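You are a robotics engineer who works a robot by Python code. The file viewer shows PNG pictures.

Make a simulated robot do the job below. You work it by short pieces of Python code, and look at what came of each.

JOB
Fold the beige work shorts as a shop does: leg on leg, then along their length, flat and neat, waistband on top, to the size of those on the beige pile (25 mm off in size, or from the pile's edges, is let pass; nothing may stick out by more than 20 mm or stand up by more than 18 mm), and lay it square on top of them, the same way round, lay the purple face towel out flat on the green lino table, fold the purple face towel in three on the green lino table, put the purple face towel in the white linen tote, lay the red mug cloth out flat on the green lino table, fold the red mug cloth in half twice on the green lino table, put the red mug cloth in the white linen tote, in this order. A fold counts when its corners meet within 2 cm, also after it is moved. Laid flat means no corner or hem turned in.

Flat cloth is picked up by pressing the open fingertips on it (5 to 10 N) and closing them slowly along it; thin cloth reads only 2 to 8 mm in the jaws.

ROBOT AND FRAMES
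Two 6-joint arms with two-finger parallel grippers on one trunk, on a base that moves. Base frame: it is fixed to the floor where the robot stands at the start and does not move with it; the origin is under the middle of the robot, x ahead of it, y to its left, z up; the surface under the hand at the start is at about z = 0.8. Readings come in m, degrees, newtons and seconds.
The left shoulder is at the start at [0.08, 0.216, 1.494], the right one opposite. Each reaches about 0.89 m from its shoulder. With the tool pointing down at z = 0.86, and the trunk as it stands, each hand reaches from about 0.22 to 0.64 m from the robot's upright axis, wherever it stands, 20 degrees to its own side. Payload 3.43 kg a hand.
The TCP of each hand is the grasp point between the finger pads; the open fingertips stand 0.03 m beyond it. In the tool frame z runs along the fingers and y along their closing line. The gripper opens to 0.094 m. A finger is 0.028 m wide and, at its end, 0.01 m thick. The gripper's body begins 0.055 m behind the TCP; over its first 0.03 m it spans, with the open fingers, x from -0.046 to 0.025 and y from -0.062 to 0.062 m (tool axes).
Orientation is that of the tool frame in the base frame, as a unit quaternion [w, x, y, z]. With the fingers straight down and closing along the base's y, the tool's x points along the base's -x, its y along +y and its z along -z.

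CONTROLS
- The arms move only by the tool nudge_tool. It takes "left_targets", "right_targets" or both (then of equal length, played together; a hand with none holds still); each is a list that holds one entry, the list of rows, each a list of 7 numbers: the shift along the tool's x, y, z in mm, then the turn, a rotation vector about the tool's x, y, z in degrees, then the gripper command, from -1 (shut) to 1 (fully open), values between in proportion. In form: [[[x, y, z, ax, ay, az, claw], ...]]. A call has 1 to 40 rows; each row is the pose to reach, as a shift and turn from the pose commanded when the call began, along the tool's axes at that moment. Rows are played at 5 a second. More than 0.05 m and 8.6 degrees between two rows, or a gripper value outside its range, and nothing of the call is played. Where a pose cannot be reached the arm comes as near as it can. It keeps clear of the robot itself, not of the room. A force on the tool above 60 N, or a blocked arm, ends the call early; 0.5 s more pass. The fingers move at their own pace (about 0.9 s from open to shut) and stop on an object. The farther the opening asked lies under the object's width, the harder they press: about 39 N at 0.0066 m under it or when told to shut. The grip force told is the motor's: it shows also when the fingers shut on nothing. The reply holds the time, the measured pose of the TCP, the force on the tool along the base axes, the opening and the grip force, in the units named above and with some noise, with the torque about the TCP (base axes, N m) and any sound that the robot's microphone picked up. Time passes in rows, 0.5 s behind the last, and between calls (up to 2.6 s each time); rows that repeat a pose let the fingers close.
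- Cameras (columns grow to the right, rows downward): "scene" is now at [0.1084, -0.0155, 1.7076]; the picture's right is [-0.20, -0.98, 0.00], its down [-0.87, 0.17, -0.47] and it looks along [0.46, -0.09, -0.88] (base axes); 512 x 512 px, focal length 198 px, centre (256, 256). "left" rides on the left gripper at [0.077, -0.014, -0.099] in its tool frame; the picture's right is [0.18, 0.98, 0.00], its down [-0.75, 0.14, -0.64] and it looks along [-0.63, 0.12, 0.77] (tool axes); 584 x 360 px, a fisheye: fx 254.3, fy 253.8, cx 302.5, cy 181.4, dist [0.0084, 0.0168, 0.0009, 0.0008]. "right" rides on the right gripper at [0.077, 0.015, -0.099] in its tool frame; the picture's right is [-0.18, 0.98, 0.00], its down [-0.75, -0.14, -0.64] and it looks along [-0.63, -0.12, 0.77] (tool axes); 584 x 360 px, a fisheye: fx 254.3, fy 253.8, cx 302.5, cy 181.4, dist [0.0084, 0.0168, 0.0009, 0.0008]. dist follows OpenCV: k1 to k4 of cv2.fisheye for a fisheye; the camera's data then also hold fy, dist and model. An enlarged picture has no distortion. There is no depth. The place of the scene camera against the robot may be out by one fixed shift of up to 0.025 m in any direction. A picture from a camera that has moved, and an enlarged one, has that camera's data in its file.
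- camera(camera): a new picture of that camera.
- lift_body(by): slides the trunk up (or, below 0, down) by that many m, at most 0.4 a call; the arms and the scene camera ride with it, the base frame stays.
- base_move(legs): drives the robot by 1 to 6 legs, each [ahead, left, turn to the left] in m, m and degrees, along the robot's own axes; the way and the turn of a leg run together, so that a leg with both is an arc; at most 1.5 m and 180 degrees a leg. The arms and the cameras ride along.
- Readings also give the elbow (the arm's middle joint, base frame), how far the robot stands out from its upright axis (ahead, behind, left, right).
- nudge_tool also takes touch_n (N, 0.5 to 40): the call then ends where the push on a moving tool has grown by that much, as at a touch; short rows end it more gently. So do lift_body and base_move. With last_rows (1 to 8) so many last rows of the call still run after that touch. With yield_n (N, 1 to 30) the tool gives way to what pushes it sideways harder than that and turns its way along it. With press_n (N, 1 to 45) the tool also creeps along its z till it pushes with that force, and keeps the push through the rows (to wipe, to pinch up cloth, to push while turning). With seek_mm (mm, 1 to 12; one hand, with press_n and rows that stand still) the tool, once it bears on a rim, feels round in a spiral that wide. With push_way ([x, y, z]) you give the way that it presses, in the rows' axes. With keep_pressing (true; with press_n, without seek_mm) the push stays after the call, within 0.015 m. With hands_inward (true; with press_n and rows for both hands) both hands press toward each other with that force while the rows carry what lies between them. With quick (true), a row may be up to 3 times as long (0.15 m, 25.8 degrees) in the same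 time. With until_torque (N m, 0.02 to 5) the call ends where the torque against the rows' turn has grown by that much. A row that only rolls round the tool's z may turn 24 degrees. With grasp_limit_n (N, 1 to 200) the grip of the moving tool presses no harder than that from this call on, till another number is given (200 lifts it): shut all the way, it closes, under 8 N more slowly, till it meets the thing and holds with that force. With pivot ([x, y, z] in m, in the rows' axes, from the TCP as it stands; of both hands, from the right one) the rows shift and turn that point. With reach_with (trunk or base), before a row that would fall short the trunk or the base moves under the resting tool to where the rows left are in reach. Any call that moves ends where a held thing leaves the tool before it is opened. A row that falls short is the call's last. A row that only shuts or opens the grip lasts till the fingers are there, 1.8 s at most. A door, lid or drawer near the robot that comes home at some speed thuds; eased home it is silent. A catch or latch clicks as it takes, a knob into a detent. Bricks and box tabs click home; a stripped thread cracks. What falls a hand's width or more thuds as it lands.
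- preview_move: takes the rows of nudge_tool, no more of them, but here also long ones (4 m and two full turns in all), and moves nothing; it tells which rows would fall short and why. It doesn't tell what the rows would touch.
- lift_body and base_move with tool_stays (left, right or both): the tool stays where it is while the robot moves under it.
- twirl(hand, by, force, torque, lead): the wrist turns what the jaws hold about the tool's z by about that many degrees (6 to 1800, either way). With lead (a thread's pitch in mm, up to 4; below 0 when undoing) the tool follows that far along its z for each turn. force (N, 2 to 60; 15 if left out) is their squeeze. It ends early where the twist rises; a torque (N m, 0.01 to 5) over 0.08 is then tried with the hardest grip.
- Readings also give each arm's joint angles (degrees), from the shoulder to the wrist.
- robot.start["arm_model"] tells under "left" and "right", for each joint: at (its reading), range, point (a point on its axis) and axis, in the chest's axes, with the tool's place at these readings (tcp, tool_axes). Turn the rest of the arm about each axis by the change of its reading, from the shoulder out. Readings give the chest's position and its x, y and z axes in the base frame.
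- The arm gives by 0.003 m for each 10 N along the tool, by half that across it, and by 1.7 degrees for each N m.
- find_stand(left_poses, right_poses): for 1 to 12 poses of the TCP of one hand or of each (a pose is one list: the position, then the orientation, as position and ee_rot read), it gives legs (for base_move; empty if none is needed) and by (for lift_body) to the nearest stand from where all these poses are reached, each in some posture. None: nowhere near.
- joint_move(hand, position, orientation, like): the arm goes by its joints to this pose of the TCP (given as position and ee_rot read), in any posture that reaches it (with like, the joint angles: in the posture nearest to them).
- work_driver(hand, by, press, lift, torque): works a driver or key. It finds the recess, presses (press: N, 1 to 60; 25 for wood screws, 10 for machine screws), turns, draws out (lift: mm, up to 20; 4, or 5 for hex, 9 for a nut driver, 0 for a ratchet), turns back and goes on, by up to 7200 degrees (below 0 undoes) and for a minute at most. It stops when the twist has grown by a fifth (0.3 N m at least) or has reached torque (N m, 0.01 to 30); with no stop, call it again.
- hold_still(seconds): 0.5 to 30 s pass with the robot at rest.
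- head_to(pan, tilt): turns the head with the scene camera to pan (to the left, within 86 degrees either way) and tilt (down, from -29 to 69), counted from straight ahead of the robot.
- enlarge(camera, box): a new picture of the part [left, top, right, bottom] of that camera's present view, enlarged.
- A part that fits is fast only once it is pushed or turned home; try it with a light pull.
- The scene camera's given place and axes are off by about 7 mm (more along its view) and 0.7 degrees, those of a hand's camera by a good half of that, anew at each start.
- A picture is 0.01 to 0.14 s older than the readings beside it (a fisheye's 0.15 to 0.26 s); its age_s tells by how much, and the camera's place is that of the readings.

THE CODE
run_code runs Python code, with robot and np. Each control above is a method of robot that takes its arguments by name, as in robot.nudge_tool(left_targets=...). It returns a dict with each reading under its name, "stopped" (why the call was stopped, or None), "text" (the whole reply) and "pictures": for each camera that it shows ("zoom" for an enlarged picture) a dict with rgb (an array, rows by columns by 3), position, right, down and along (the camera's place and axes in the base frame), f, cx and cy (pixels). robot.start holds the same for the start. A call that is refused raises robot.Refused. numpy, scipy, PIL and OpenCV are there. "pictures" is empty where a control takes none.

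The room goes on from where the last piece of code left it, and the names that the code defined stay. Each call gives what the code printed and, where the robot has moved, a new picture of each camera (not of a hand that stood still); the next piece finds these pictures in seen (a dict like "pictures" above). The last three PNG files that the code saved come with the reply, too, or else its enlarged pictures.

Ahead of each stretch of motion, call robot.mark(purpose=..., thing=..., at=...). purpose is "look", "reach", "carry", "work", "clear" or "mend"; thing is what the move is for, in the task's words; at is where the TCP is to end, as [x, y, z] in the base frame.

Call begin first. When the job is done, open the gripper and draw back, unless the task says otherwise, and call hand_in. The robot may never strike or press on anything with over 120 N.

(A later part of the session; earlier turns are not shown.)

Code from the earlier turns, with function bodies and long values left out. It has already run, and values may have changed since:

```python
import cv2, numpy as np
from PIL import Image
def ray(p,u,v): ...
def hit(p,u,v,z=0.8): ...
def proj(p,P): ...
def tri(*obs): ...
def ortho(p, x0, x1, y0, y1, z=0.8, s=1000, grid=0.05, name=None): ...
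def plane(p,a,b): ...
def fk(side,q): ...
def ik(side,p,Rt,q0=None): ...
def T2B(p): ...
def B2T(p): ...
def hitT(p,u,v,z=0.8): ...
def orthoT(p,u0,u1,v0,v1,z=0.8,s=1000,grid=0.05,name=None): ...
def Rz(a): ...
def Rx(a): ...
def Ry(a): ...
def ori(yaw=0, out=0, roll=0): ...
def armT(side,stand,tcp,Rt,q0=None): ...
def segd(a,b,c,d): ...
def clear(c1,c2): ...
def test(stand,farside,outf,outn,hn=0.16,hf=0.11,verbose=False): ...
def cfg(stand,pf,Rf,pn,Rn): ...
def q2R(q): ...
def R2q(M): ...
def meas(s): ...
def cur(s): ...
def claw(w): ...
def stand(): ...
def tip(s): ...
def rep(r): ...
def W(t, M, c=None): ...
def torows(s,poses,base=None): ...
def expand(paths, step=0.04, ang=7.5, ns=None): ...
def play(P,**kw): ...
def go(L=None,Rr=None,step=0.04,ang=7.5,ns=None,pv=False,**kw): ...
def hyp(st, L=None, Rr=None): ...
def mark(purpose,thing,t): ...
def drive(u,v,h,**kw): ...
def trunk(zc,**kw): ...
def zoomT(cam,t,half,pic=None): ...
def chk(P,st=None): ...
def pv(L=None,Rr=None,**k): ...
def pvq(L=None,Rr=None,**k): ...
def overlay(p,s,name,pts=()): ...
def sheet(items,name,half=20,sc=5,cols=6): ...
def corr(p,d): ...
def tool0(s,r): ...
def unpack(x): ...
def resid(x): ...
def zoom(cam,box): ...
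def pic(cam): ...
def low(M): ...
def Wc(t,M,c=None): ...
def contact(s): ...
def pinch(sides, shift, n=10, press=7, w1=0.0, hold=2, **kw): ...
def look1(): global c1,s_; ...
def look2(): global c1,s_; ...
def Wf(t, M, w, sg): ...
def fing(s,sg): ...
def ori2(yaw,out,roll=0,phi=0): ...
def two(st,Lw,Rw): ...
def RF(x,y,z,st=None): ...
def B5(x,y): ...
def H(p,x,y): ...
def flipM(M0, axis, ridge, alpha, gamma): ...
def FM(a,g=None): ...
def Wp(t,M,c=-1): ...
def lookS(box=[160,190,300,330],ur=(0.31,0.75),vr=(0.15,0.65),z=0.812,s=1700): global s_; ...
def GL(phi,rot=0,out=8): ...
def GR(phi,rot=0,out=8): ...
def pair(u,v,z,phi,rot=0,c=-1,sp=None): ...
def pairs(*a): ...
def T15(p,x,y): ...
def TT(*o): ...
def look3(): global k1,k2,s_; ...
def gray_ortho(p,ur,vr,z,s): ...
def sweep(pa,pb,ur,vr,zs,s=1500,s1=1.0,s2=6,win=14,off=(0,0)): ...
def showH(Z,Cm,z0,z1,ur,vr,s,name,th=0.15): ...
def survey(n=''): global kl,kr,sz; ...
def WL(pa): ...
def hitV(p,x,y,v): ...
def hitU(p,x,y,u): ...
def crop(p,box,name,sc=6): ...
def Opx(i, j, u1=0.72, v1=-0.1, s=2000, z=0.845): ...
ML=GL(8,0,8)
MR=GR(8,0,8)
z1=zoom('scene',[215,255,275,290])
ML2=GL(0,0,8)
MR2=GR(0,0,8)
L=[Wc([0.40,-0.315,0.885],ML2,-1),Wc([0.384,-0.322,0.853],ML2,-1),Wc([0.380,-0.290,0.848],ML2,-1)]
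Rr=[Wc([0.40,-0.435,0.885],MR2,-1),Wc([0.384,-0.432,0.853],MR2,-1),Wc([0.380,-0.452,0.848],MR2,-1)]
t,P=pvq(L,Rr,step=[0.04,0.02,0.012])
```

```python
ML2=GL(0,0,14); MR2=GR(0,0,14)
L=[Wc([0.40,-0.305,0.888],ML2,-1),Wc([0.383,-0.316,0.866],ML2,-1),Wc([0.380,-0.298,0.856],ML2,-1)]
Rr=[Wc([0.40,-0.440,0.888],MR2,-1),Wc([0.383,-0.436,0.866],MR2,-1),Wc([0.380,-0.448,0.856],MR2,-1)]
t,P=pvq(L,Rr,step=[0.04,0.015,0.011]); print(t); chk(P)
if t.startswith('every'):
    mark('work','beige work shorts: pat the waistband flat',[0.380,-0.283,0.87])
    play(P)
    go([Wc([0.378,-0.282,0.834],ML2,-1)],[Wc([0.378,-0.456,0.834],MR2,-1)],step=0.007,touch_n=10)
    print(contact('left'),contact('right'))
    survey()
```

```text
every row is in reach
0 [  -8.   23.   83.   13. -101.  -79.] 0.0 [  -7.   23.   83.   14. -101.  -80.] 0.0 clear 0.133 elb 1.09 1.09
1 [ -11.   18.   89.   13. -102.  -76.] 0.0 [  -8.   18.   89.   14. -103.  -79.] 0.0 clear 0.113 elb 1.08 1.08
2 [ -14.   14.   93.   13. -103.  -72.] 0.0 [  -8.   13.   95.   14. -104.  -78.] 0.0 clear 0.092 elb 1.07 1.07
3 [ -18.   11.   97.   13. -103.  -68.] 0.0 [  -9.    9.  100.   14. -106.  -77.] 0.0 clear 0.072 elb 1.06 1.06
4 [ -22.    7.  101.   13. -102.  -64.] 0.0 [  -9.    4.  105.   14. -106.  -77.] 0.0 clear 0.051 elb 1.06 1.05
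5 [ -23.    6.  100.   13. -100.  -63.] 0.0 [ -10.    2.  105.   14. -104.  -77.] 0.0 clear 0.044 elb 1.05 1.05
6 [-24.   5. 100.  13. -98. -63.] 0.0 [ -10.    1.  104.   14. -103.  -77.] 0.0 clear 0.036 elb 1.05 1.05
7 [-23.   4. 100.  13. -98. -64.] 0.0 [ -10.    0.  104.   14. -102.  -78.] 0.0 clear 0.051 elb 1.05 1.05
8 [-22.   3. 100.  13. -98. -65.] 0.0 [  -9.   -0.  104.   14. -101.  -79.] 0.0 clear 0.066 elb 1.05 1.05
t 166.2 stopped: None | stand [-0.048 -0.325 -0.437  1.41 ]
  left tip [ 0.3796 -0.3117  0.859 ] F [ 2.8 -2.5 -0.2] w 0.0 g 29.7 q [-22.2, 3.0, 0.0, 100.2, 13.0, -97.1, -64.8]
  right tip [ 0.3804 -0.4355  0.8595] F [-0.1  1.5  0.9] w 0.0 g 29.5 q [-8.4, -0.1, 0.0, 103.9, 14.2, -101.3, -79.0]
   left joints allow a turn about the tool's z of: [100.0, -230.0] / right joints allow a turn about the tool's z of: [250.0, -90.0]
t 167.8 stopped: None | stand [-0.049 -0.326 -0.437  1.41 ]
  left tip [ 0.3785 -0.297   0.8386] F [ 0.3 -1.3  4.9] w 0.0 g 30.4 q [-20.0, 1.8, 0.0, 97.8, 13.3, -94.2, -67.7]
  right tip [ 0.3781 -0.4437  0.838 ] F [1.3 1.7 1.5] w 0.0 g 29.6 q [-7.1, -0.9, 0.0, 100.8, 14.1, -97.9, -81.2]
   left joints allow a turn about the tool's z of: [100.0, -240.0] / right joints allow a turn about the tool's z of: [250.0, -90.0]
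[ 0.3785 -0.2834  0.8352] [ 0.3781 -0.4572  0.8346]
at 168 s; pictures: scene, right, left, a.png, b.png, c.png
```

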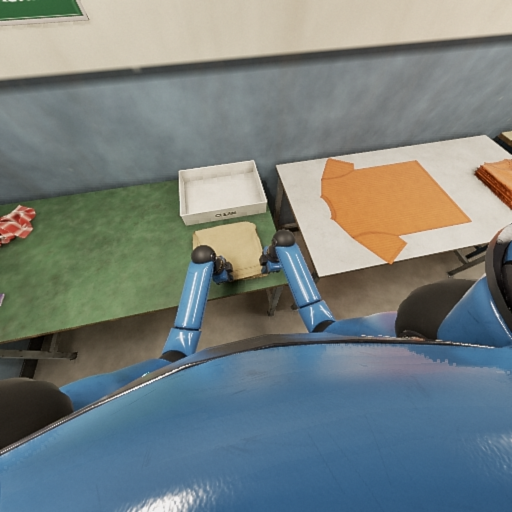

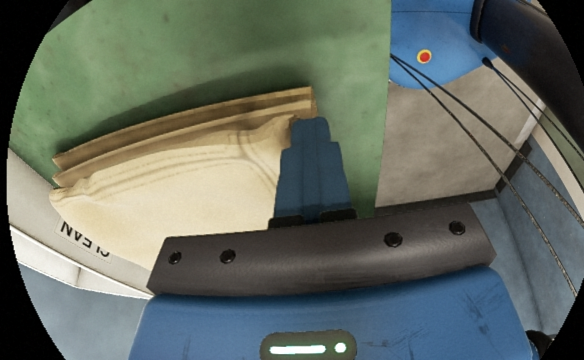

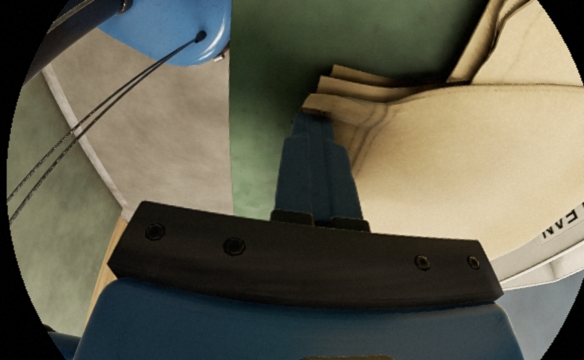

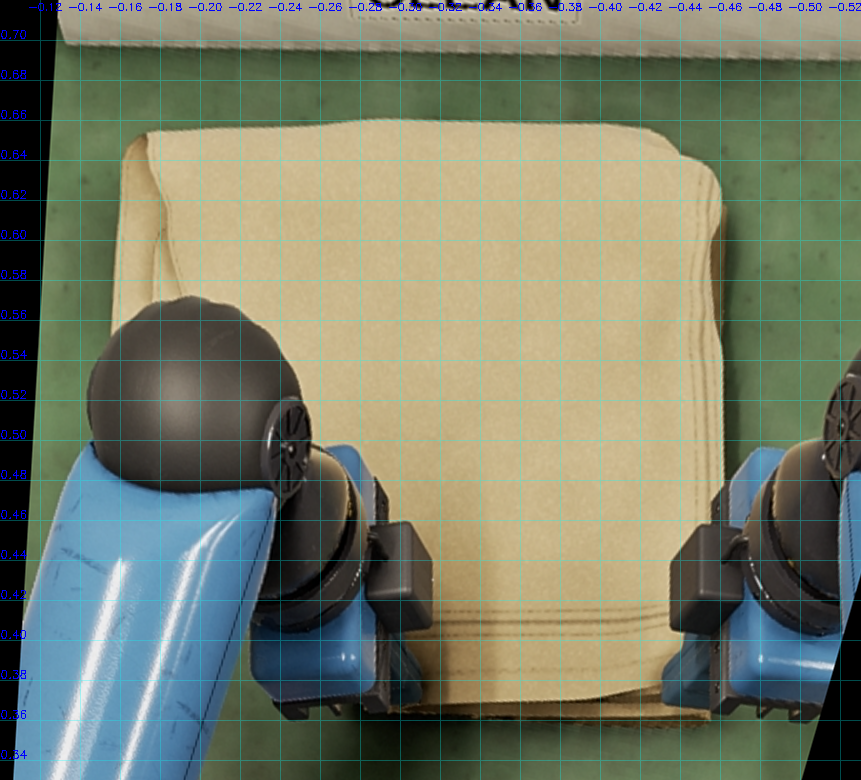

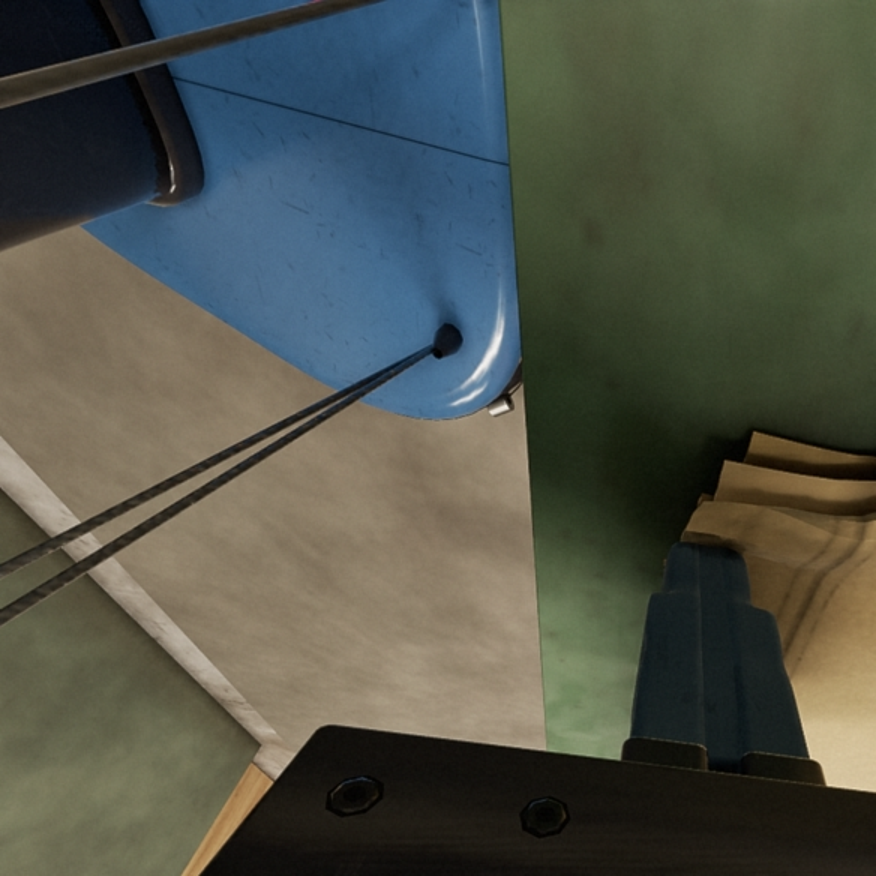

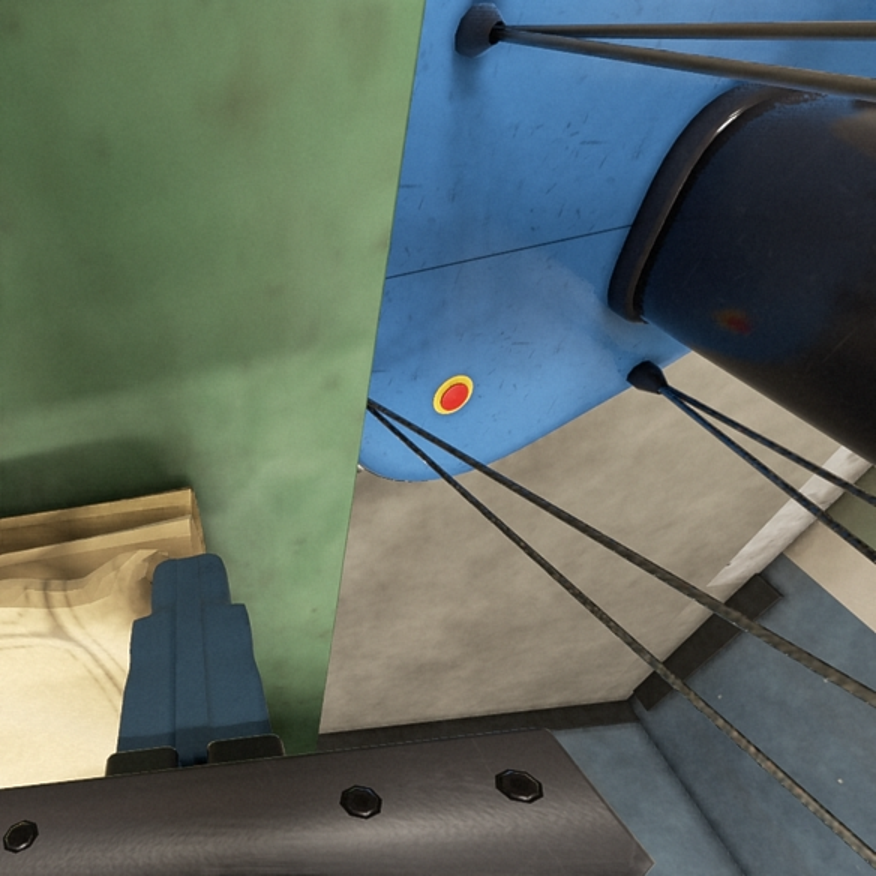

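```python
P={s:[(*cur(s),-1)]*5 for s in ('left','right')}
play(P,press_n=13)
print(contact('left'),contact('right'))
mark('clear','beige work shorts',[0.43,-0.17,0.97])
L=[Wc([0.379,-0.280,0.88],ML2,-1),Wc([0.43,-0.16,0.935],GL(0,0,22),-1)]
Rr=[Wc([0.379,-0.457,0.88],MR2,-1),Wc([0.43,-0.47,0.935],GR(0,0,22),-1)]
t,P=pvq(L,Rr,step=[0.025,0.04]); print(t)
play(P)
sz=zoom('scene',[185,205,280,300]); orthoT(sz,0.33,0.72,-0.53,-0.1,0.845,s=2000,grid=0.02,name='a.png')
pl=pic('left');pr=pic('right')
Image.fromarray(pl['rgb']).resize((1168,720),Image.BICUBIC).save('b.png');Image.fromarray(pr['rgb']).resize((1168,720),Image.BICUBIC).save('c.png')
```

```text
t 169.0 stopped: None | stand [-0.052 -0.325 -0.432  1.41 ]
  left tip [ 0.3786 -0.2973  0.838 ] F [ 0.3  1.6 13.3] w 0.0 g 30.8 q [-20.1, 2.0, 0.0, 97.4, 13.0, -93.8, -67.6]
  right tip [ 0.3782 -0.4432  0.8361] F [ 2.4 -2.  13.1] w 0.0 g 29.7 q [-7.4, -0.9, 0.0, 100.4, 13.8, -97.0, -81.1]
   left joints allow a turn about the tool's z of: [100.0, -240.0] / right joints allow a turn about the tool's z of: [250.0, -90.0]
[ 0.3785 -0.2837  0.8346] [ 0.3782 -0.4568  0.8327]
every row is in reach
t 170.8 stopped: None | stand [-0.049 -0.326 -0.432  1.41 ]
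  left tip [ 0.4307 -0.1733  0.9341] F [ 0.1 -0.4 -0.2] w 0.0 g 30.2 q [4.1, 9.3, 0.0, 104.3, 24.2, -113.8, -83.8]
  right tip [ 0.4317 -0.4554  0.9337] F [0.7 1.7 0.1] w 0.0 g 29.6 q [-0.2, 10.1, 0.0, 103.2, 23.9, -112.6, -81.1]
   left joints allow a turn about the tool's z of: [80.0, -250.0] / right joints allow a turn about the tool's z of: [250.0, -90.0]
at 171 s; pictures: scene, right, left, a.png, b.png, c.png
```

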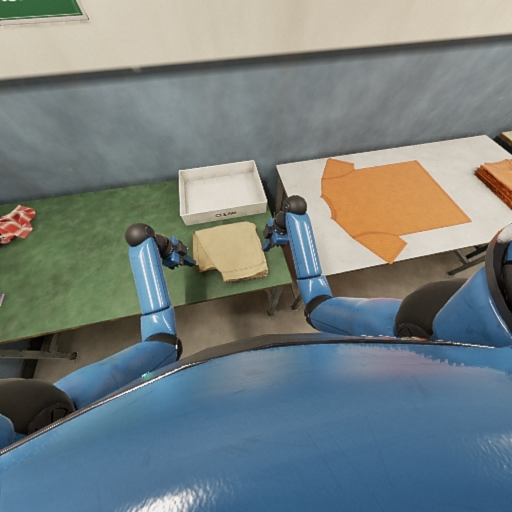

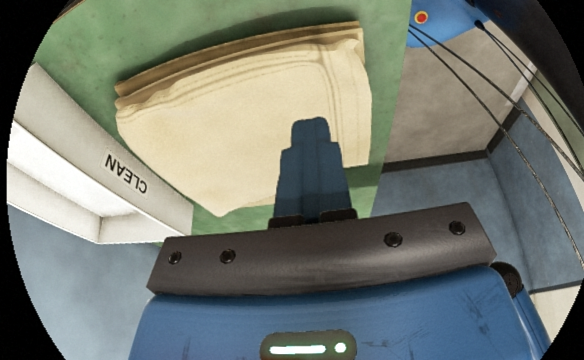

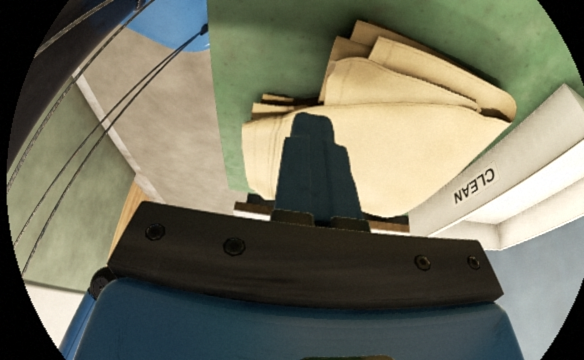

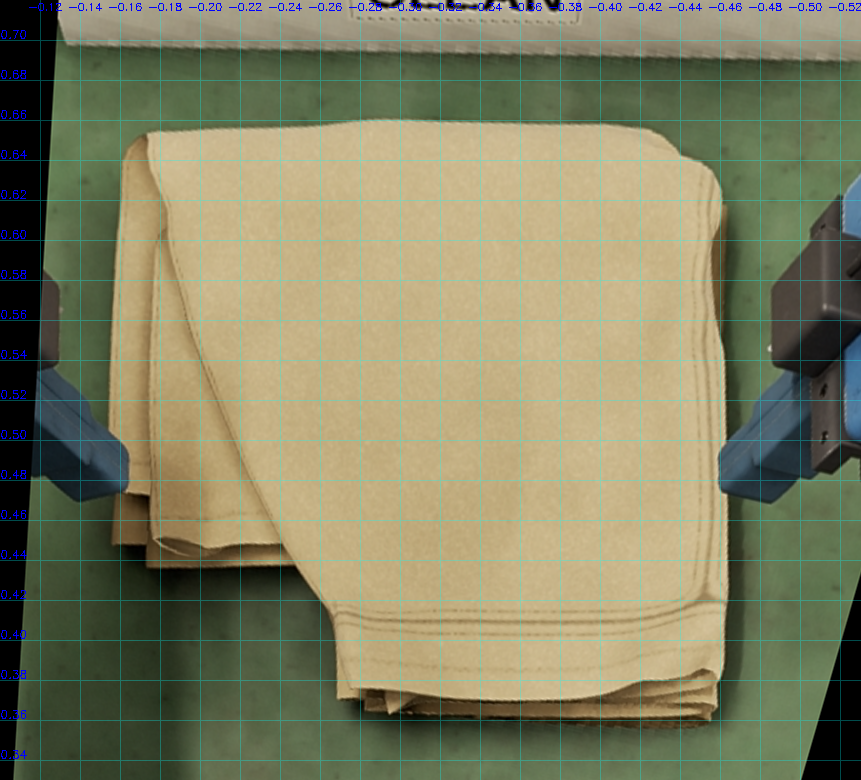

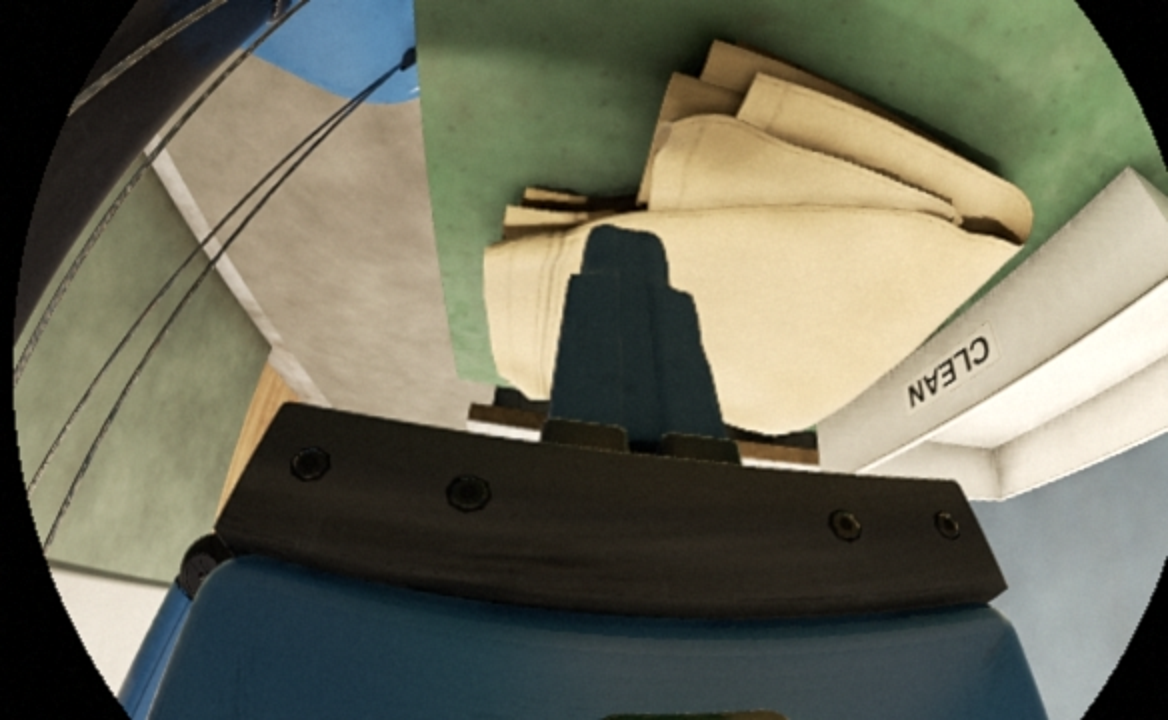

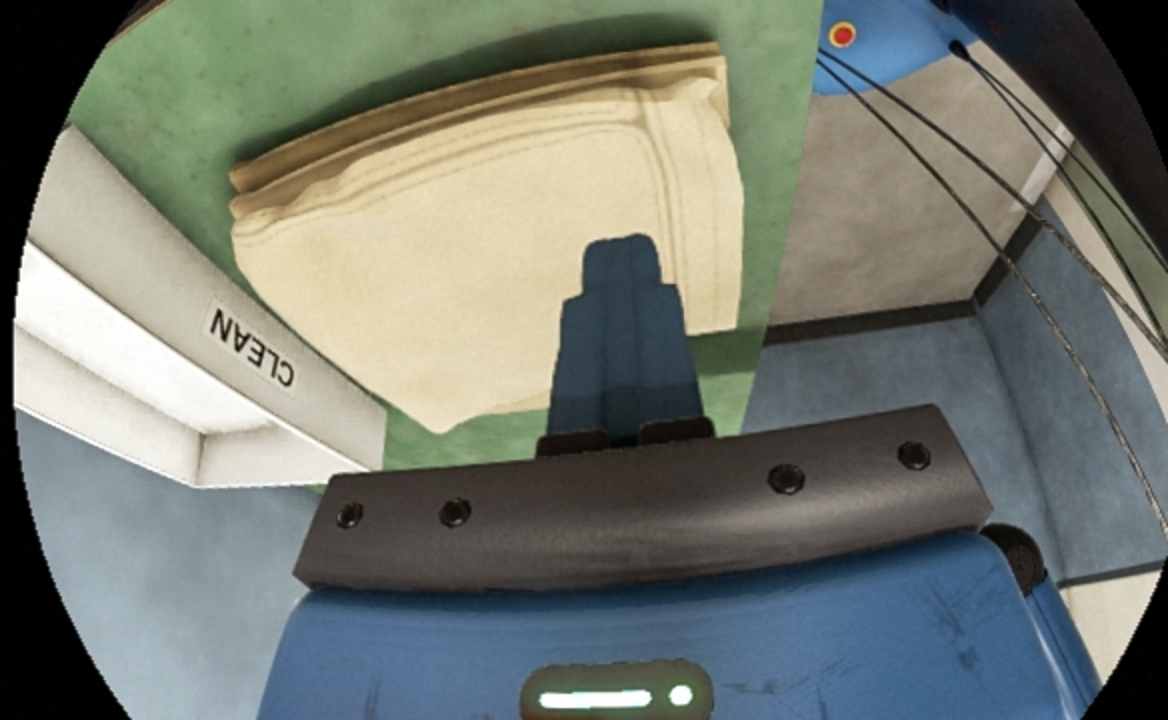

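```python
kl=zoom('left',[400,30,560,190]); kr=zoom('right',[90,50,230,190]); kr2=zoom('right',[290,0,400,110])
sA=zoom('scene',[186,218,216,248]); sB=zoom('scene',[238,212,268,242]); sC=zoom('scene',[246,254,276,284])
def save_row(ps,name,sz_=500):
    ims=[np.array(Image.fromarray(p['rgb']).resize((sz_,sz_),Image.BICUBIC)) for p in ps]
    Image.fromarray(np.hstack(ims)).save(name)
print([p['rgb'].shape for p in (kl,kr,kr2,sA)])
save_row([sA,kl],'a.png',600); save_row([sB,kr],'b.png',600); save_row([sC,kr2],'c.png',600)
```

```text
[(584, 584, 3), (584, 584, 3), (584, 584, 3), (512, 512, 3)]
at 171 s; pictures: a.png, b.png, c.png
```

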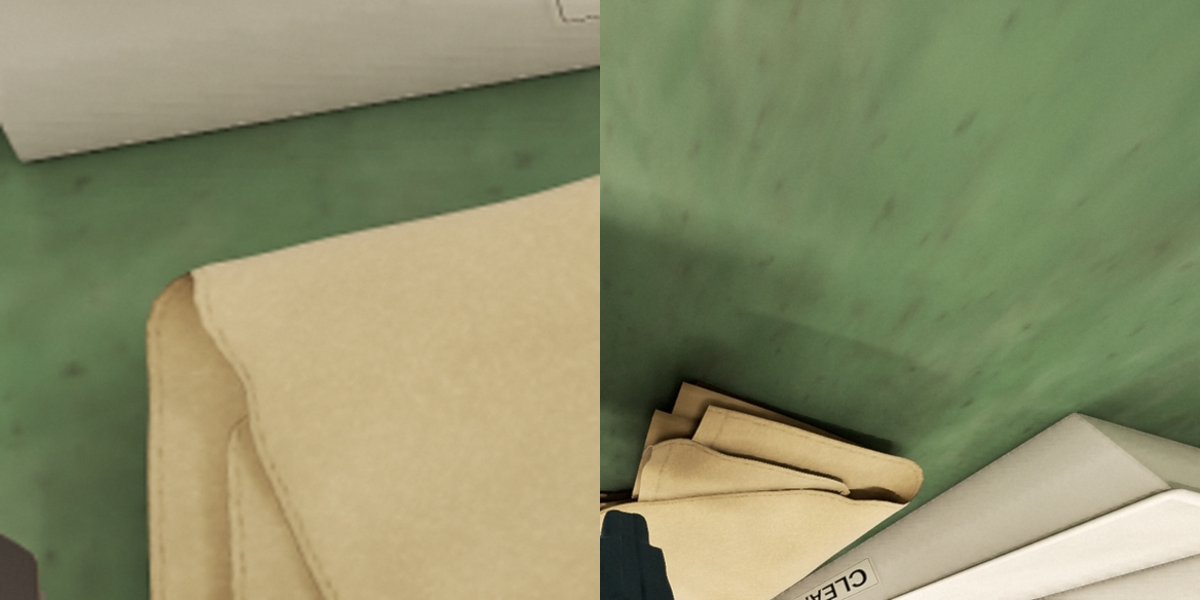

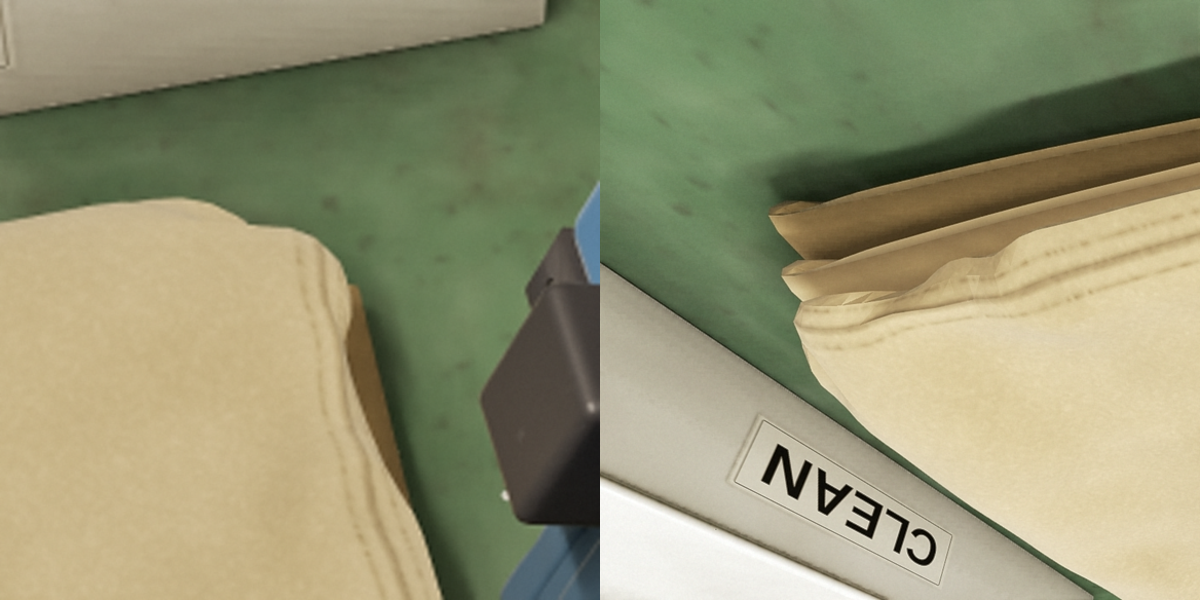

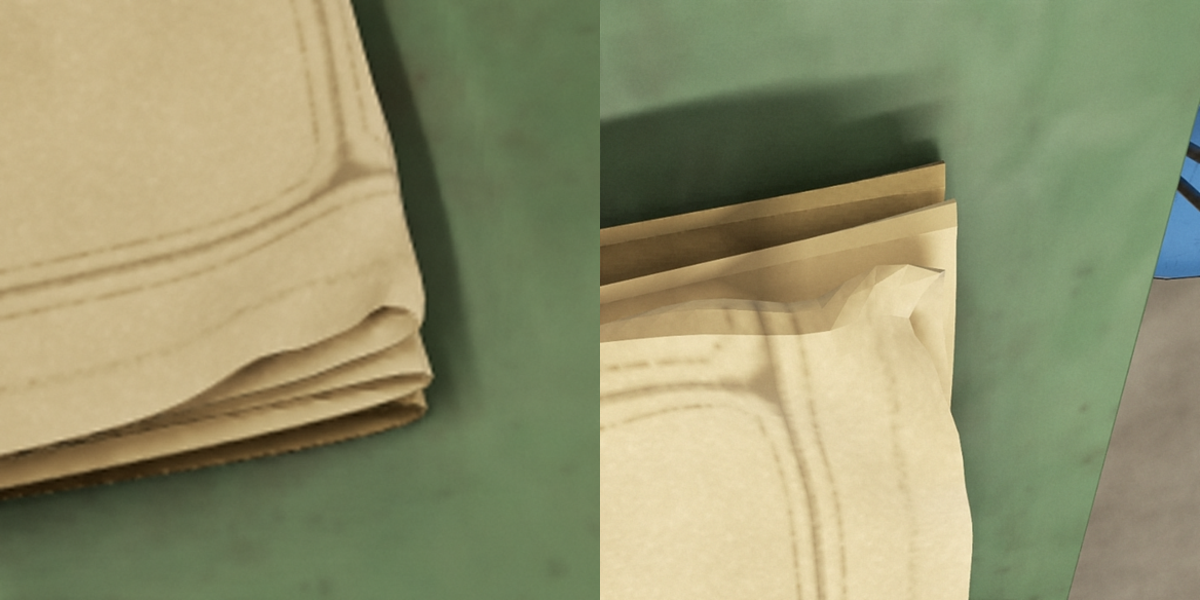

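```python
def S6(p,x,y,n=600): k=p['rgb'].shape[1]/n; return (p,(x+0.5)*k-0.5,(y+0.5)*k-0.5)
print('far-left apex',TT(S6(sA,192,272),S6(kl,306,503)))
print('inner fold end',TT(S6(sA,246,418),S6(kl,249,492)))
print('seam junction',TT(S6(sC,345,168),S6(kr2,168,385)))
print('waist corner',TT(S6(sC,385,307),S6(kr2,312,317)))
print('waist corner2',TT(S6(sC,410,325),S6(kr2,343,272)))
print('far right',TT(S6(sB,303,240),S6(kr,203,335)))
sz=zoom('scene',[185,205,280,300])
kr3=zoom('right',[100,10,400,230]); kl3=zoom('left',[220,0,540,230])
zs=np.arange(0.825,0.885,0.002)
ur=(0.35,0.67);vr=(-0.48,-0.14)
Z,Cm,_=sweep(sz,kr3,ur,vr,zs,s=2000); showH(Z,Cm,0.825,0.885,ur,vr,2000,'a.png')
Z2,Cm2,_=sweep(sz,kl3,ur,vr,zs,s=2000); showH(Z2,Cm2,0.825,0.885,ur,vr,2000,'b.png')
```

```text
far-left apex (array([ 0.6454, -0.1762,  0.8521]), [[3.1, 3.5], [2.4, 0.5]])
inner fold end (array([ 0.6062, -0.1831,  0.8431]), [[0.3, 0.2], [0.2, 0.1]])
seam junction (array([ 0.4176, -0.4509,  0.8531]), [[1.1, 1.0], [-1.6, 1.7]])
waist corner (array([ 0.3871, -0.4523,  0.8423]), [[-1.7, -1.8], [2.4, -2.7]])
waist corner2 (array([ 0.3816, -0.4577,  0.8399]), [[0.9, 0.5], [-1.1, 1.4]])
far right (array([ 0.6249, -0.4512,  0.8575]), [[0.1, -0.9], [0.7, -0.2]])
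at 171 s; pictures: a.png, b.png
```

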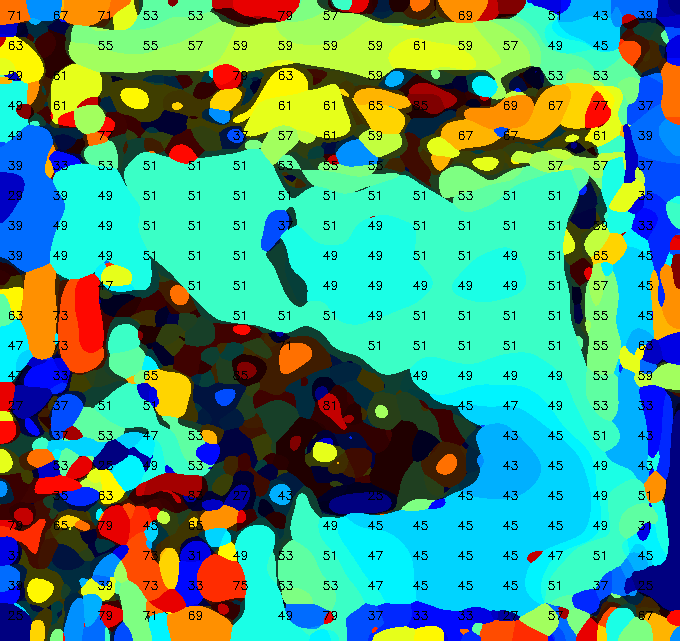

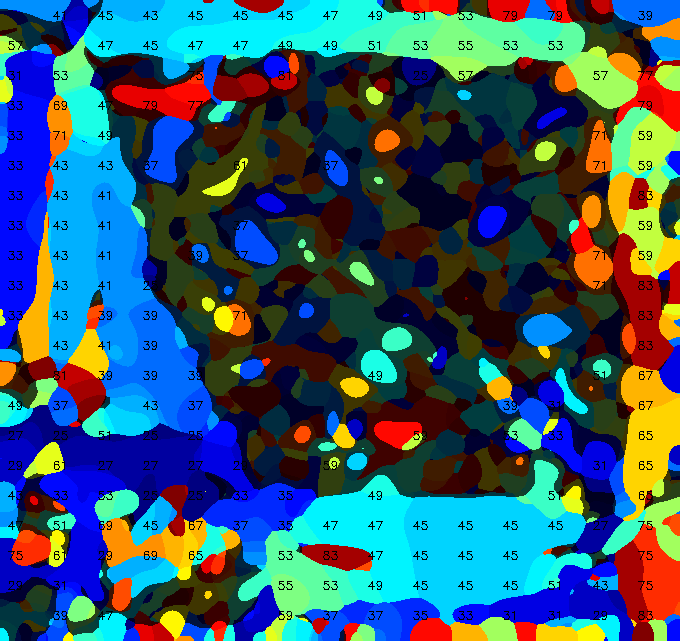

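```python
pr=pic('right')
for P_ in ([0.62,-0.40,0.86],[0.62,-0.30,0.86],[0.62,-0.22,0.86]):
    print(proj(pr,T2B(P_)).round(),proj(pl,T2B(P_)).round())
ps=pic('scene')
print(proj(ps,T2B([0.62,-0.40,0.86])),proj(ps,T2B([0.62,-0.28,0.86])))
kA=zoom('right',[110,100,200,190]); sD=zoom('scene',[218,212,258,248])
zs=np.arange(0.84,0.885,0.0015)
ur=(0.55,0.67);vr=(-0.47,-0.26)
Z,Cm,C=sweep(sD,kA,ur,vr,zs,s=4000,s1=2.5,s2=12,win=22); showH(Z,Cm,0.84,0.885,ur,vr,4000,'a.png',th=0.12)
save_row([sD,kA],'b.png',600)
```

```text
[148. 148.] [400. 209.]
[191. 186.] [435. 180.]
[216. 207.] [474. 146.]
[242.8431 226.2195] [217.6932 230.9649]
at 171 s; pictures: a.png, b.png
```

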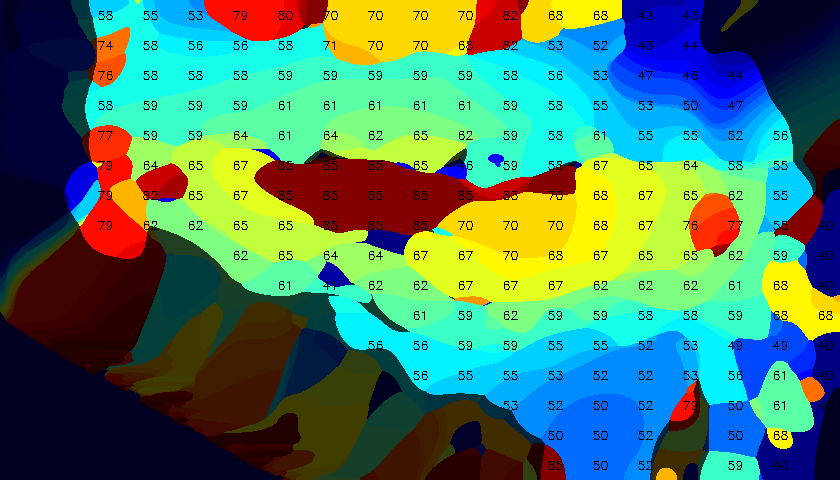

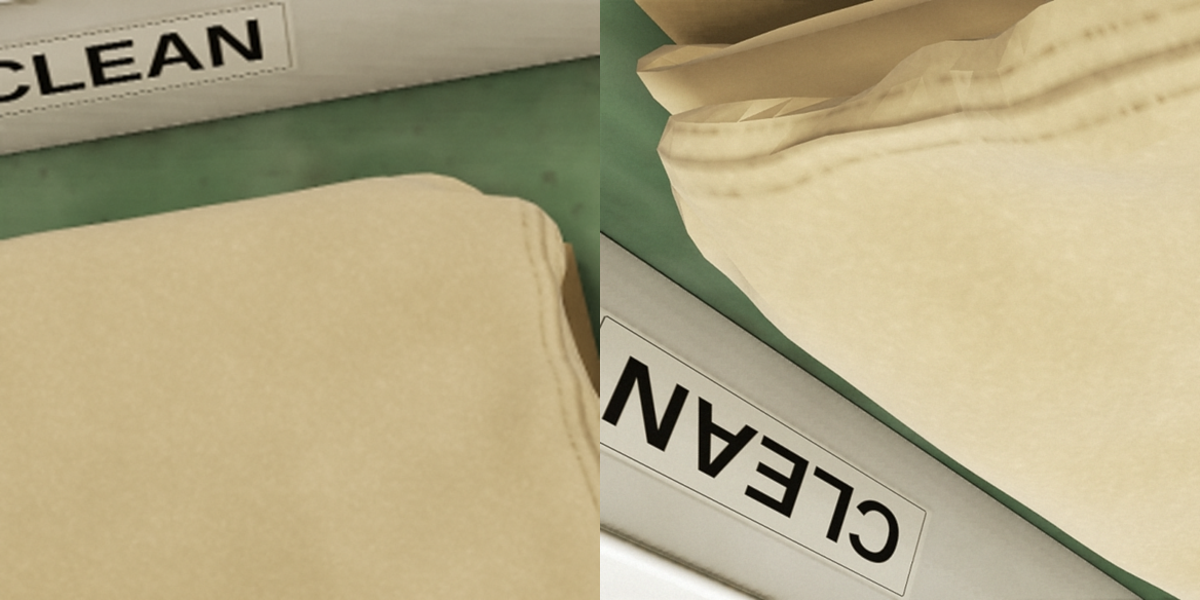

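```python
ML3=GL(8,0,16); MR3=GR(8,0,16)
L=[Wc([0.60,-0.268,0.900],ML3,-1),Wc([0.616,-0.272,0.878],ML3,-1)]
Rr=[Wc([0.60,-0.392,0.900],MR3,-1),Wc([0.616,-0.388,0.878],MR3,-1)]
t,P=pvq(L,Rr,step=[0.04,0.02]); print(t); chk(P)
t2,_=pvq([Wc([0.618,-0.272,0.836],ML3,-1)],[Wc([0.618,-0.388,0.836],MR3,-1)],step=0.04); print(t2)
if t.startswith('every') and t2.startswith('every'):
    mark('work','beige work shorts: pat the fold flat',[0.616,-0.28,0.87])
    play(P)
    go([Wc([0.618,-0.272,0.836],ML3,-1)],[Wc([0.618,-0.388,0.836],MR3,-1)],step=0.009,touch_n=10)
    play({s:[(*cur(s),-1)]*5 for s in ('left','right')},press_n=15)
    print(contact('left'),contact('right'))
    mark('clear','beige work shorts',[0.50,-0.17,0.97])
    L=[Wc([0.616,-0.270,0.885],ML3,-1),Wc([0.50,-0.16,0.945],GL(8,0,22),-1)]
    Rr=[Wc([0.616,-0.390,0.885],MR3,-1),Wc([0.50,-0.47,0.945],GR(8,0,22),-1)]
    go(L,Rr,step=[0.025,0.04])
    sz=zoom('scene',[185,205,280,300]); orthoT(sz,0.33,0.72,-0.53,-0.1,0.845,s=2000,grid=0.02,name='a.png')
```

```text
every row is in reach
0 [   1.   12.   99.   23. -110.  -83.] 0.0 [  -2.   13.   98.   22. -109.  -81.] 0.0 clear 0.216 elb 1.06 1.07
1 [  -2.   16.   94.   21. -106.  -82.] 0.0 [  -4.   17.   93.   21. -105.  -80.] 0.0 clear 0.182 elb 1.07 1.07
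2 [  -4.   19.   88.   19. -101.  -81.] 0.0 [  -6.   20.   87.   19. -101.  -80.] 0.0 clear 0.148 elb 1.08 1.08
3 [ -7.  23.  81.  17. -97. -80.] 0.0 [ -8.  24.  80.  17. -96. -80.] 0.0 clear 0.114 elb 1.09 1.09
4 [ -9.  28.  74.  16. -92. -80.] 0.0 [ -9.  28.  73.  16. -92. -80.] 0.0 clear 0.081 elb 1.11 1.11
5 [-11.  33.  65.  14. -86. -79.] 0.0 [-11.  33.  64.  14. -86. -80.] 0.0 clear 0.047 elb 1.12 1.13
6 [-11.  34.  60.  14. -83. -80.] 0.0 [-11.  35.  59.  14. -83. -81.] 0.0 clear 0.043 elb 1.13 1.13
7 [-11.  36.  54.  14. -80. -81.] 0.0 [-11.  37.  53.  15. -80. -82.] 0.0 clear 0.039 elb 1.14 1.14
every row is in reach
t 173.0 stopped: None | stand [-0.049 -0.326 -0.432  1.41 ]
  left tip [ 0.6154 -0.2854  0.882 ] F [ 0.6 -0.7  0.3] w 0.0 g 30.5 q [-10.8, 36.2, 0.0, 54.3, 14.5, -79.9, -81.2]
  right tip [ 0.6154 -0.3753  0.8827] F [ 1.1  0.8 -0.6] w 0.0 g 29.7 q [-10.8, 36.4, 0.0, 54.1, 14.7, -79.8, -82.1]
   left joints allow a turn about the tool's z of: [90.0, -250.0] / right joints allow a turn about the tool's z of: [250.0, -90.0]
t 175.4 stopped: stopped in row 5 (right hand): the force on the tool changed by as much as was asked; the commanded pose now lies on the row's line, as far along as the tool got | stand [-0.05  -0.325 -0.432  1.41 ]
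  left tip [ 0.6171 -0.2858  0.8469] F [ 0.3 -1.7  2.8] w 0.0 g 30.5 q [-10.8, 38.6, 0.0, 43.5, 15.1, -71.8, -83.4]
  right tip [ 0.6184 -0.3746  0.8506] F [2.5 1.1 5.1] w 0.0 g 29.2 q [-10.8, 38.4, 0.0, 44.6, 15.2, -72.1, -84.1]
   left joints allow a turn about the tool's z of: [90.0, -250.0] / right joints allow a turn about the tool's z of: [250.0, -80.0] / stopped in row 5 (right hand): the force on the tool changed by as much as was asked; the commanded pose now lies on the row's line, as far along as the tool got
t 176.8 stopped: None | stand [-0.053 -0.325 -0.419  1.41 ]
  left tip [ 0.618  -0.2871  0.8443] F [-2.4  1.1 15. ] w 0.0 g 30.3 q [-11.0, 39.7, 0.0, 40.7, 14.8, -69.9, -83.5]
  right tip [ 0.6197 -0.3718  0.8482] F [ 3.5 -0.3 11.4] w 0.0 g 29.7 q [-11.1, 39.8, 0.0, 41.3, 14.9, -70.1, -84.2]
   left joints allow a turn about the tool's z of: [80.0, -250.0] / right joints allow a turn about the tool's z of: [250.0, -80.0]
[ 0.6185 -0.2736  0.8406] [ 0.6203 -0.3853  0.8444]
t 178.9 stopped: None | stand [-0.048 -0.325 -0.437  1.41 ]
  left tip [ 0.4995 -0.1741  0.9429] F [1.1 0.2 0.2] w 0.0 g 30.5 q [3.7, 15.0, 0.0, 97.8, 23.4, -104.8, -86.9]
  right tip [ 0.4983 -0.4578  0.9423] F [ 1.6  1.5 -0.8] w 0.0 g 29.3 q [0.2, 15.5, 0.0, 97.0, 23.0, -104.1, -84.5]
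   left joints allow a turn about the tool's z of: [80.0, -260.0] / right joints allow a turn about the tool's z of: [250.0, -80.0]
at 179 s; pictures: scene, right, left, a.png
```

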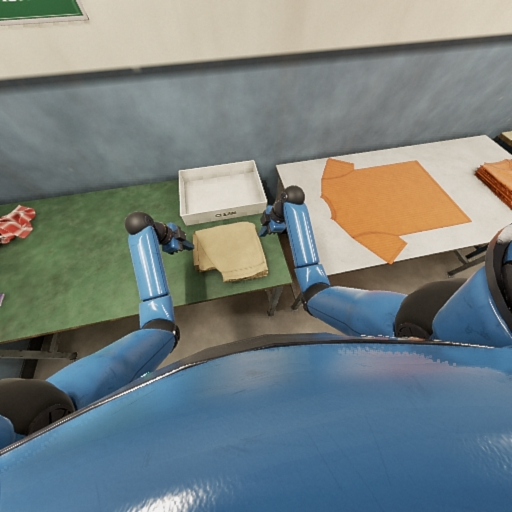

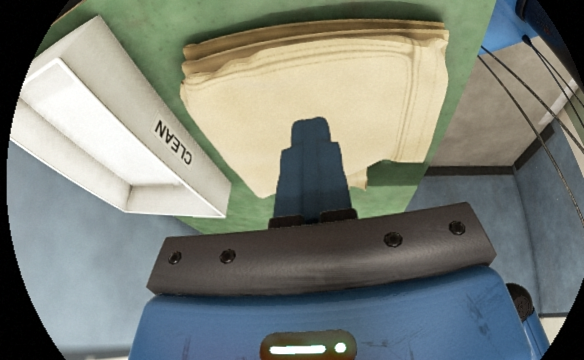

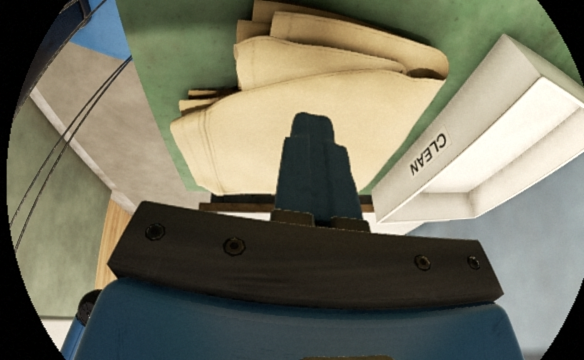

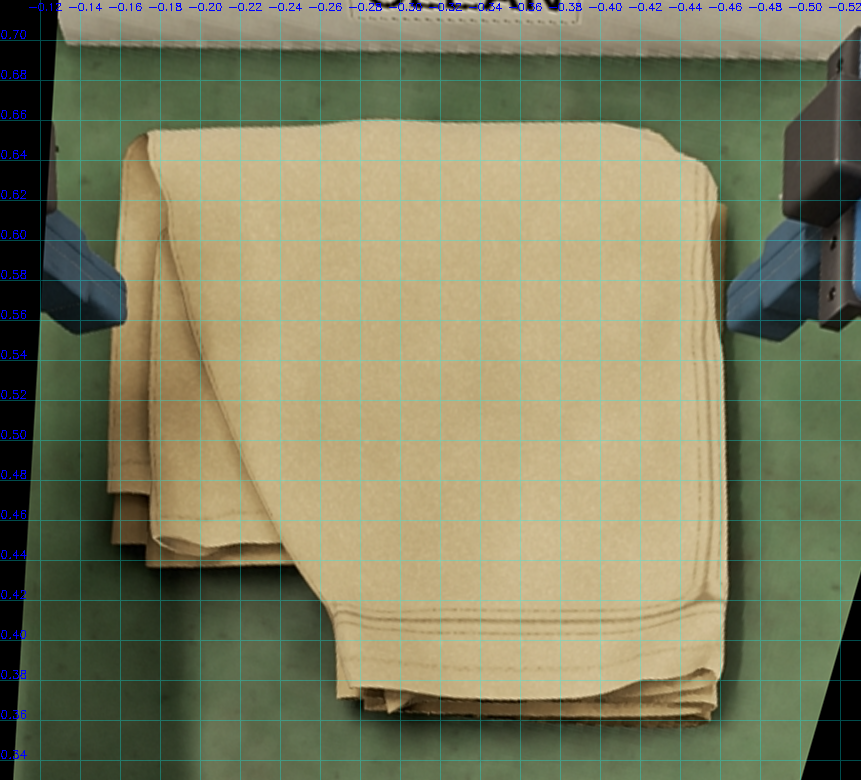

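```python
pr=pic('right');pl=pic('left')
for P_ in ([0.62,-0.44,0.86],[0.62,-0.30,0.86],[0.62,-0.2,0.86]):
    print(proj(pr,T2B(P_)).round(),proj(pl,T2B(P_)).round())
kA=zoom('right',[170,70,290,190]); sD=zoom('scene',[205,208,260,250]); kB=zoom('left',[350,60,460,170]); sE=zoom('scene',[188,212,243,254])
zs=np.arange(0.835,0.885,0.0015)
ur=(0.55,0.67);vr=(-0.47,-0.22)
Z,Cm,C=sweep(sD,kA,ur,vr,zs,s=4000,s1=2.5,s2=12,win=22); showH(Z,Cm,0.84,0.885,ur,vr,4000,'a.png',th=0.12)
vr=(-0.38,-0.14)
Z,Cm,C=sweep(sE,kB,ur,vr,zs,s=4000,s1=2.5,s2=12,win=22); showH(Z,Cm,0.84,0.885,ur,vr,4000,'b.png',th=0.12)
save_row([kA,kB],'c.png',600)
```

```text
[195.  90.] [344. 197.]
[244. 162.] [378. 152.]
[266. 192.] [417.  96.]
at 179 s; pictures: a.png, b.png, c.png
```

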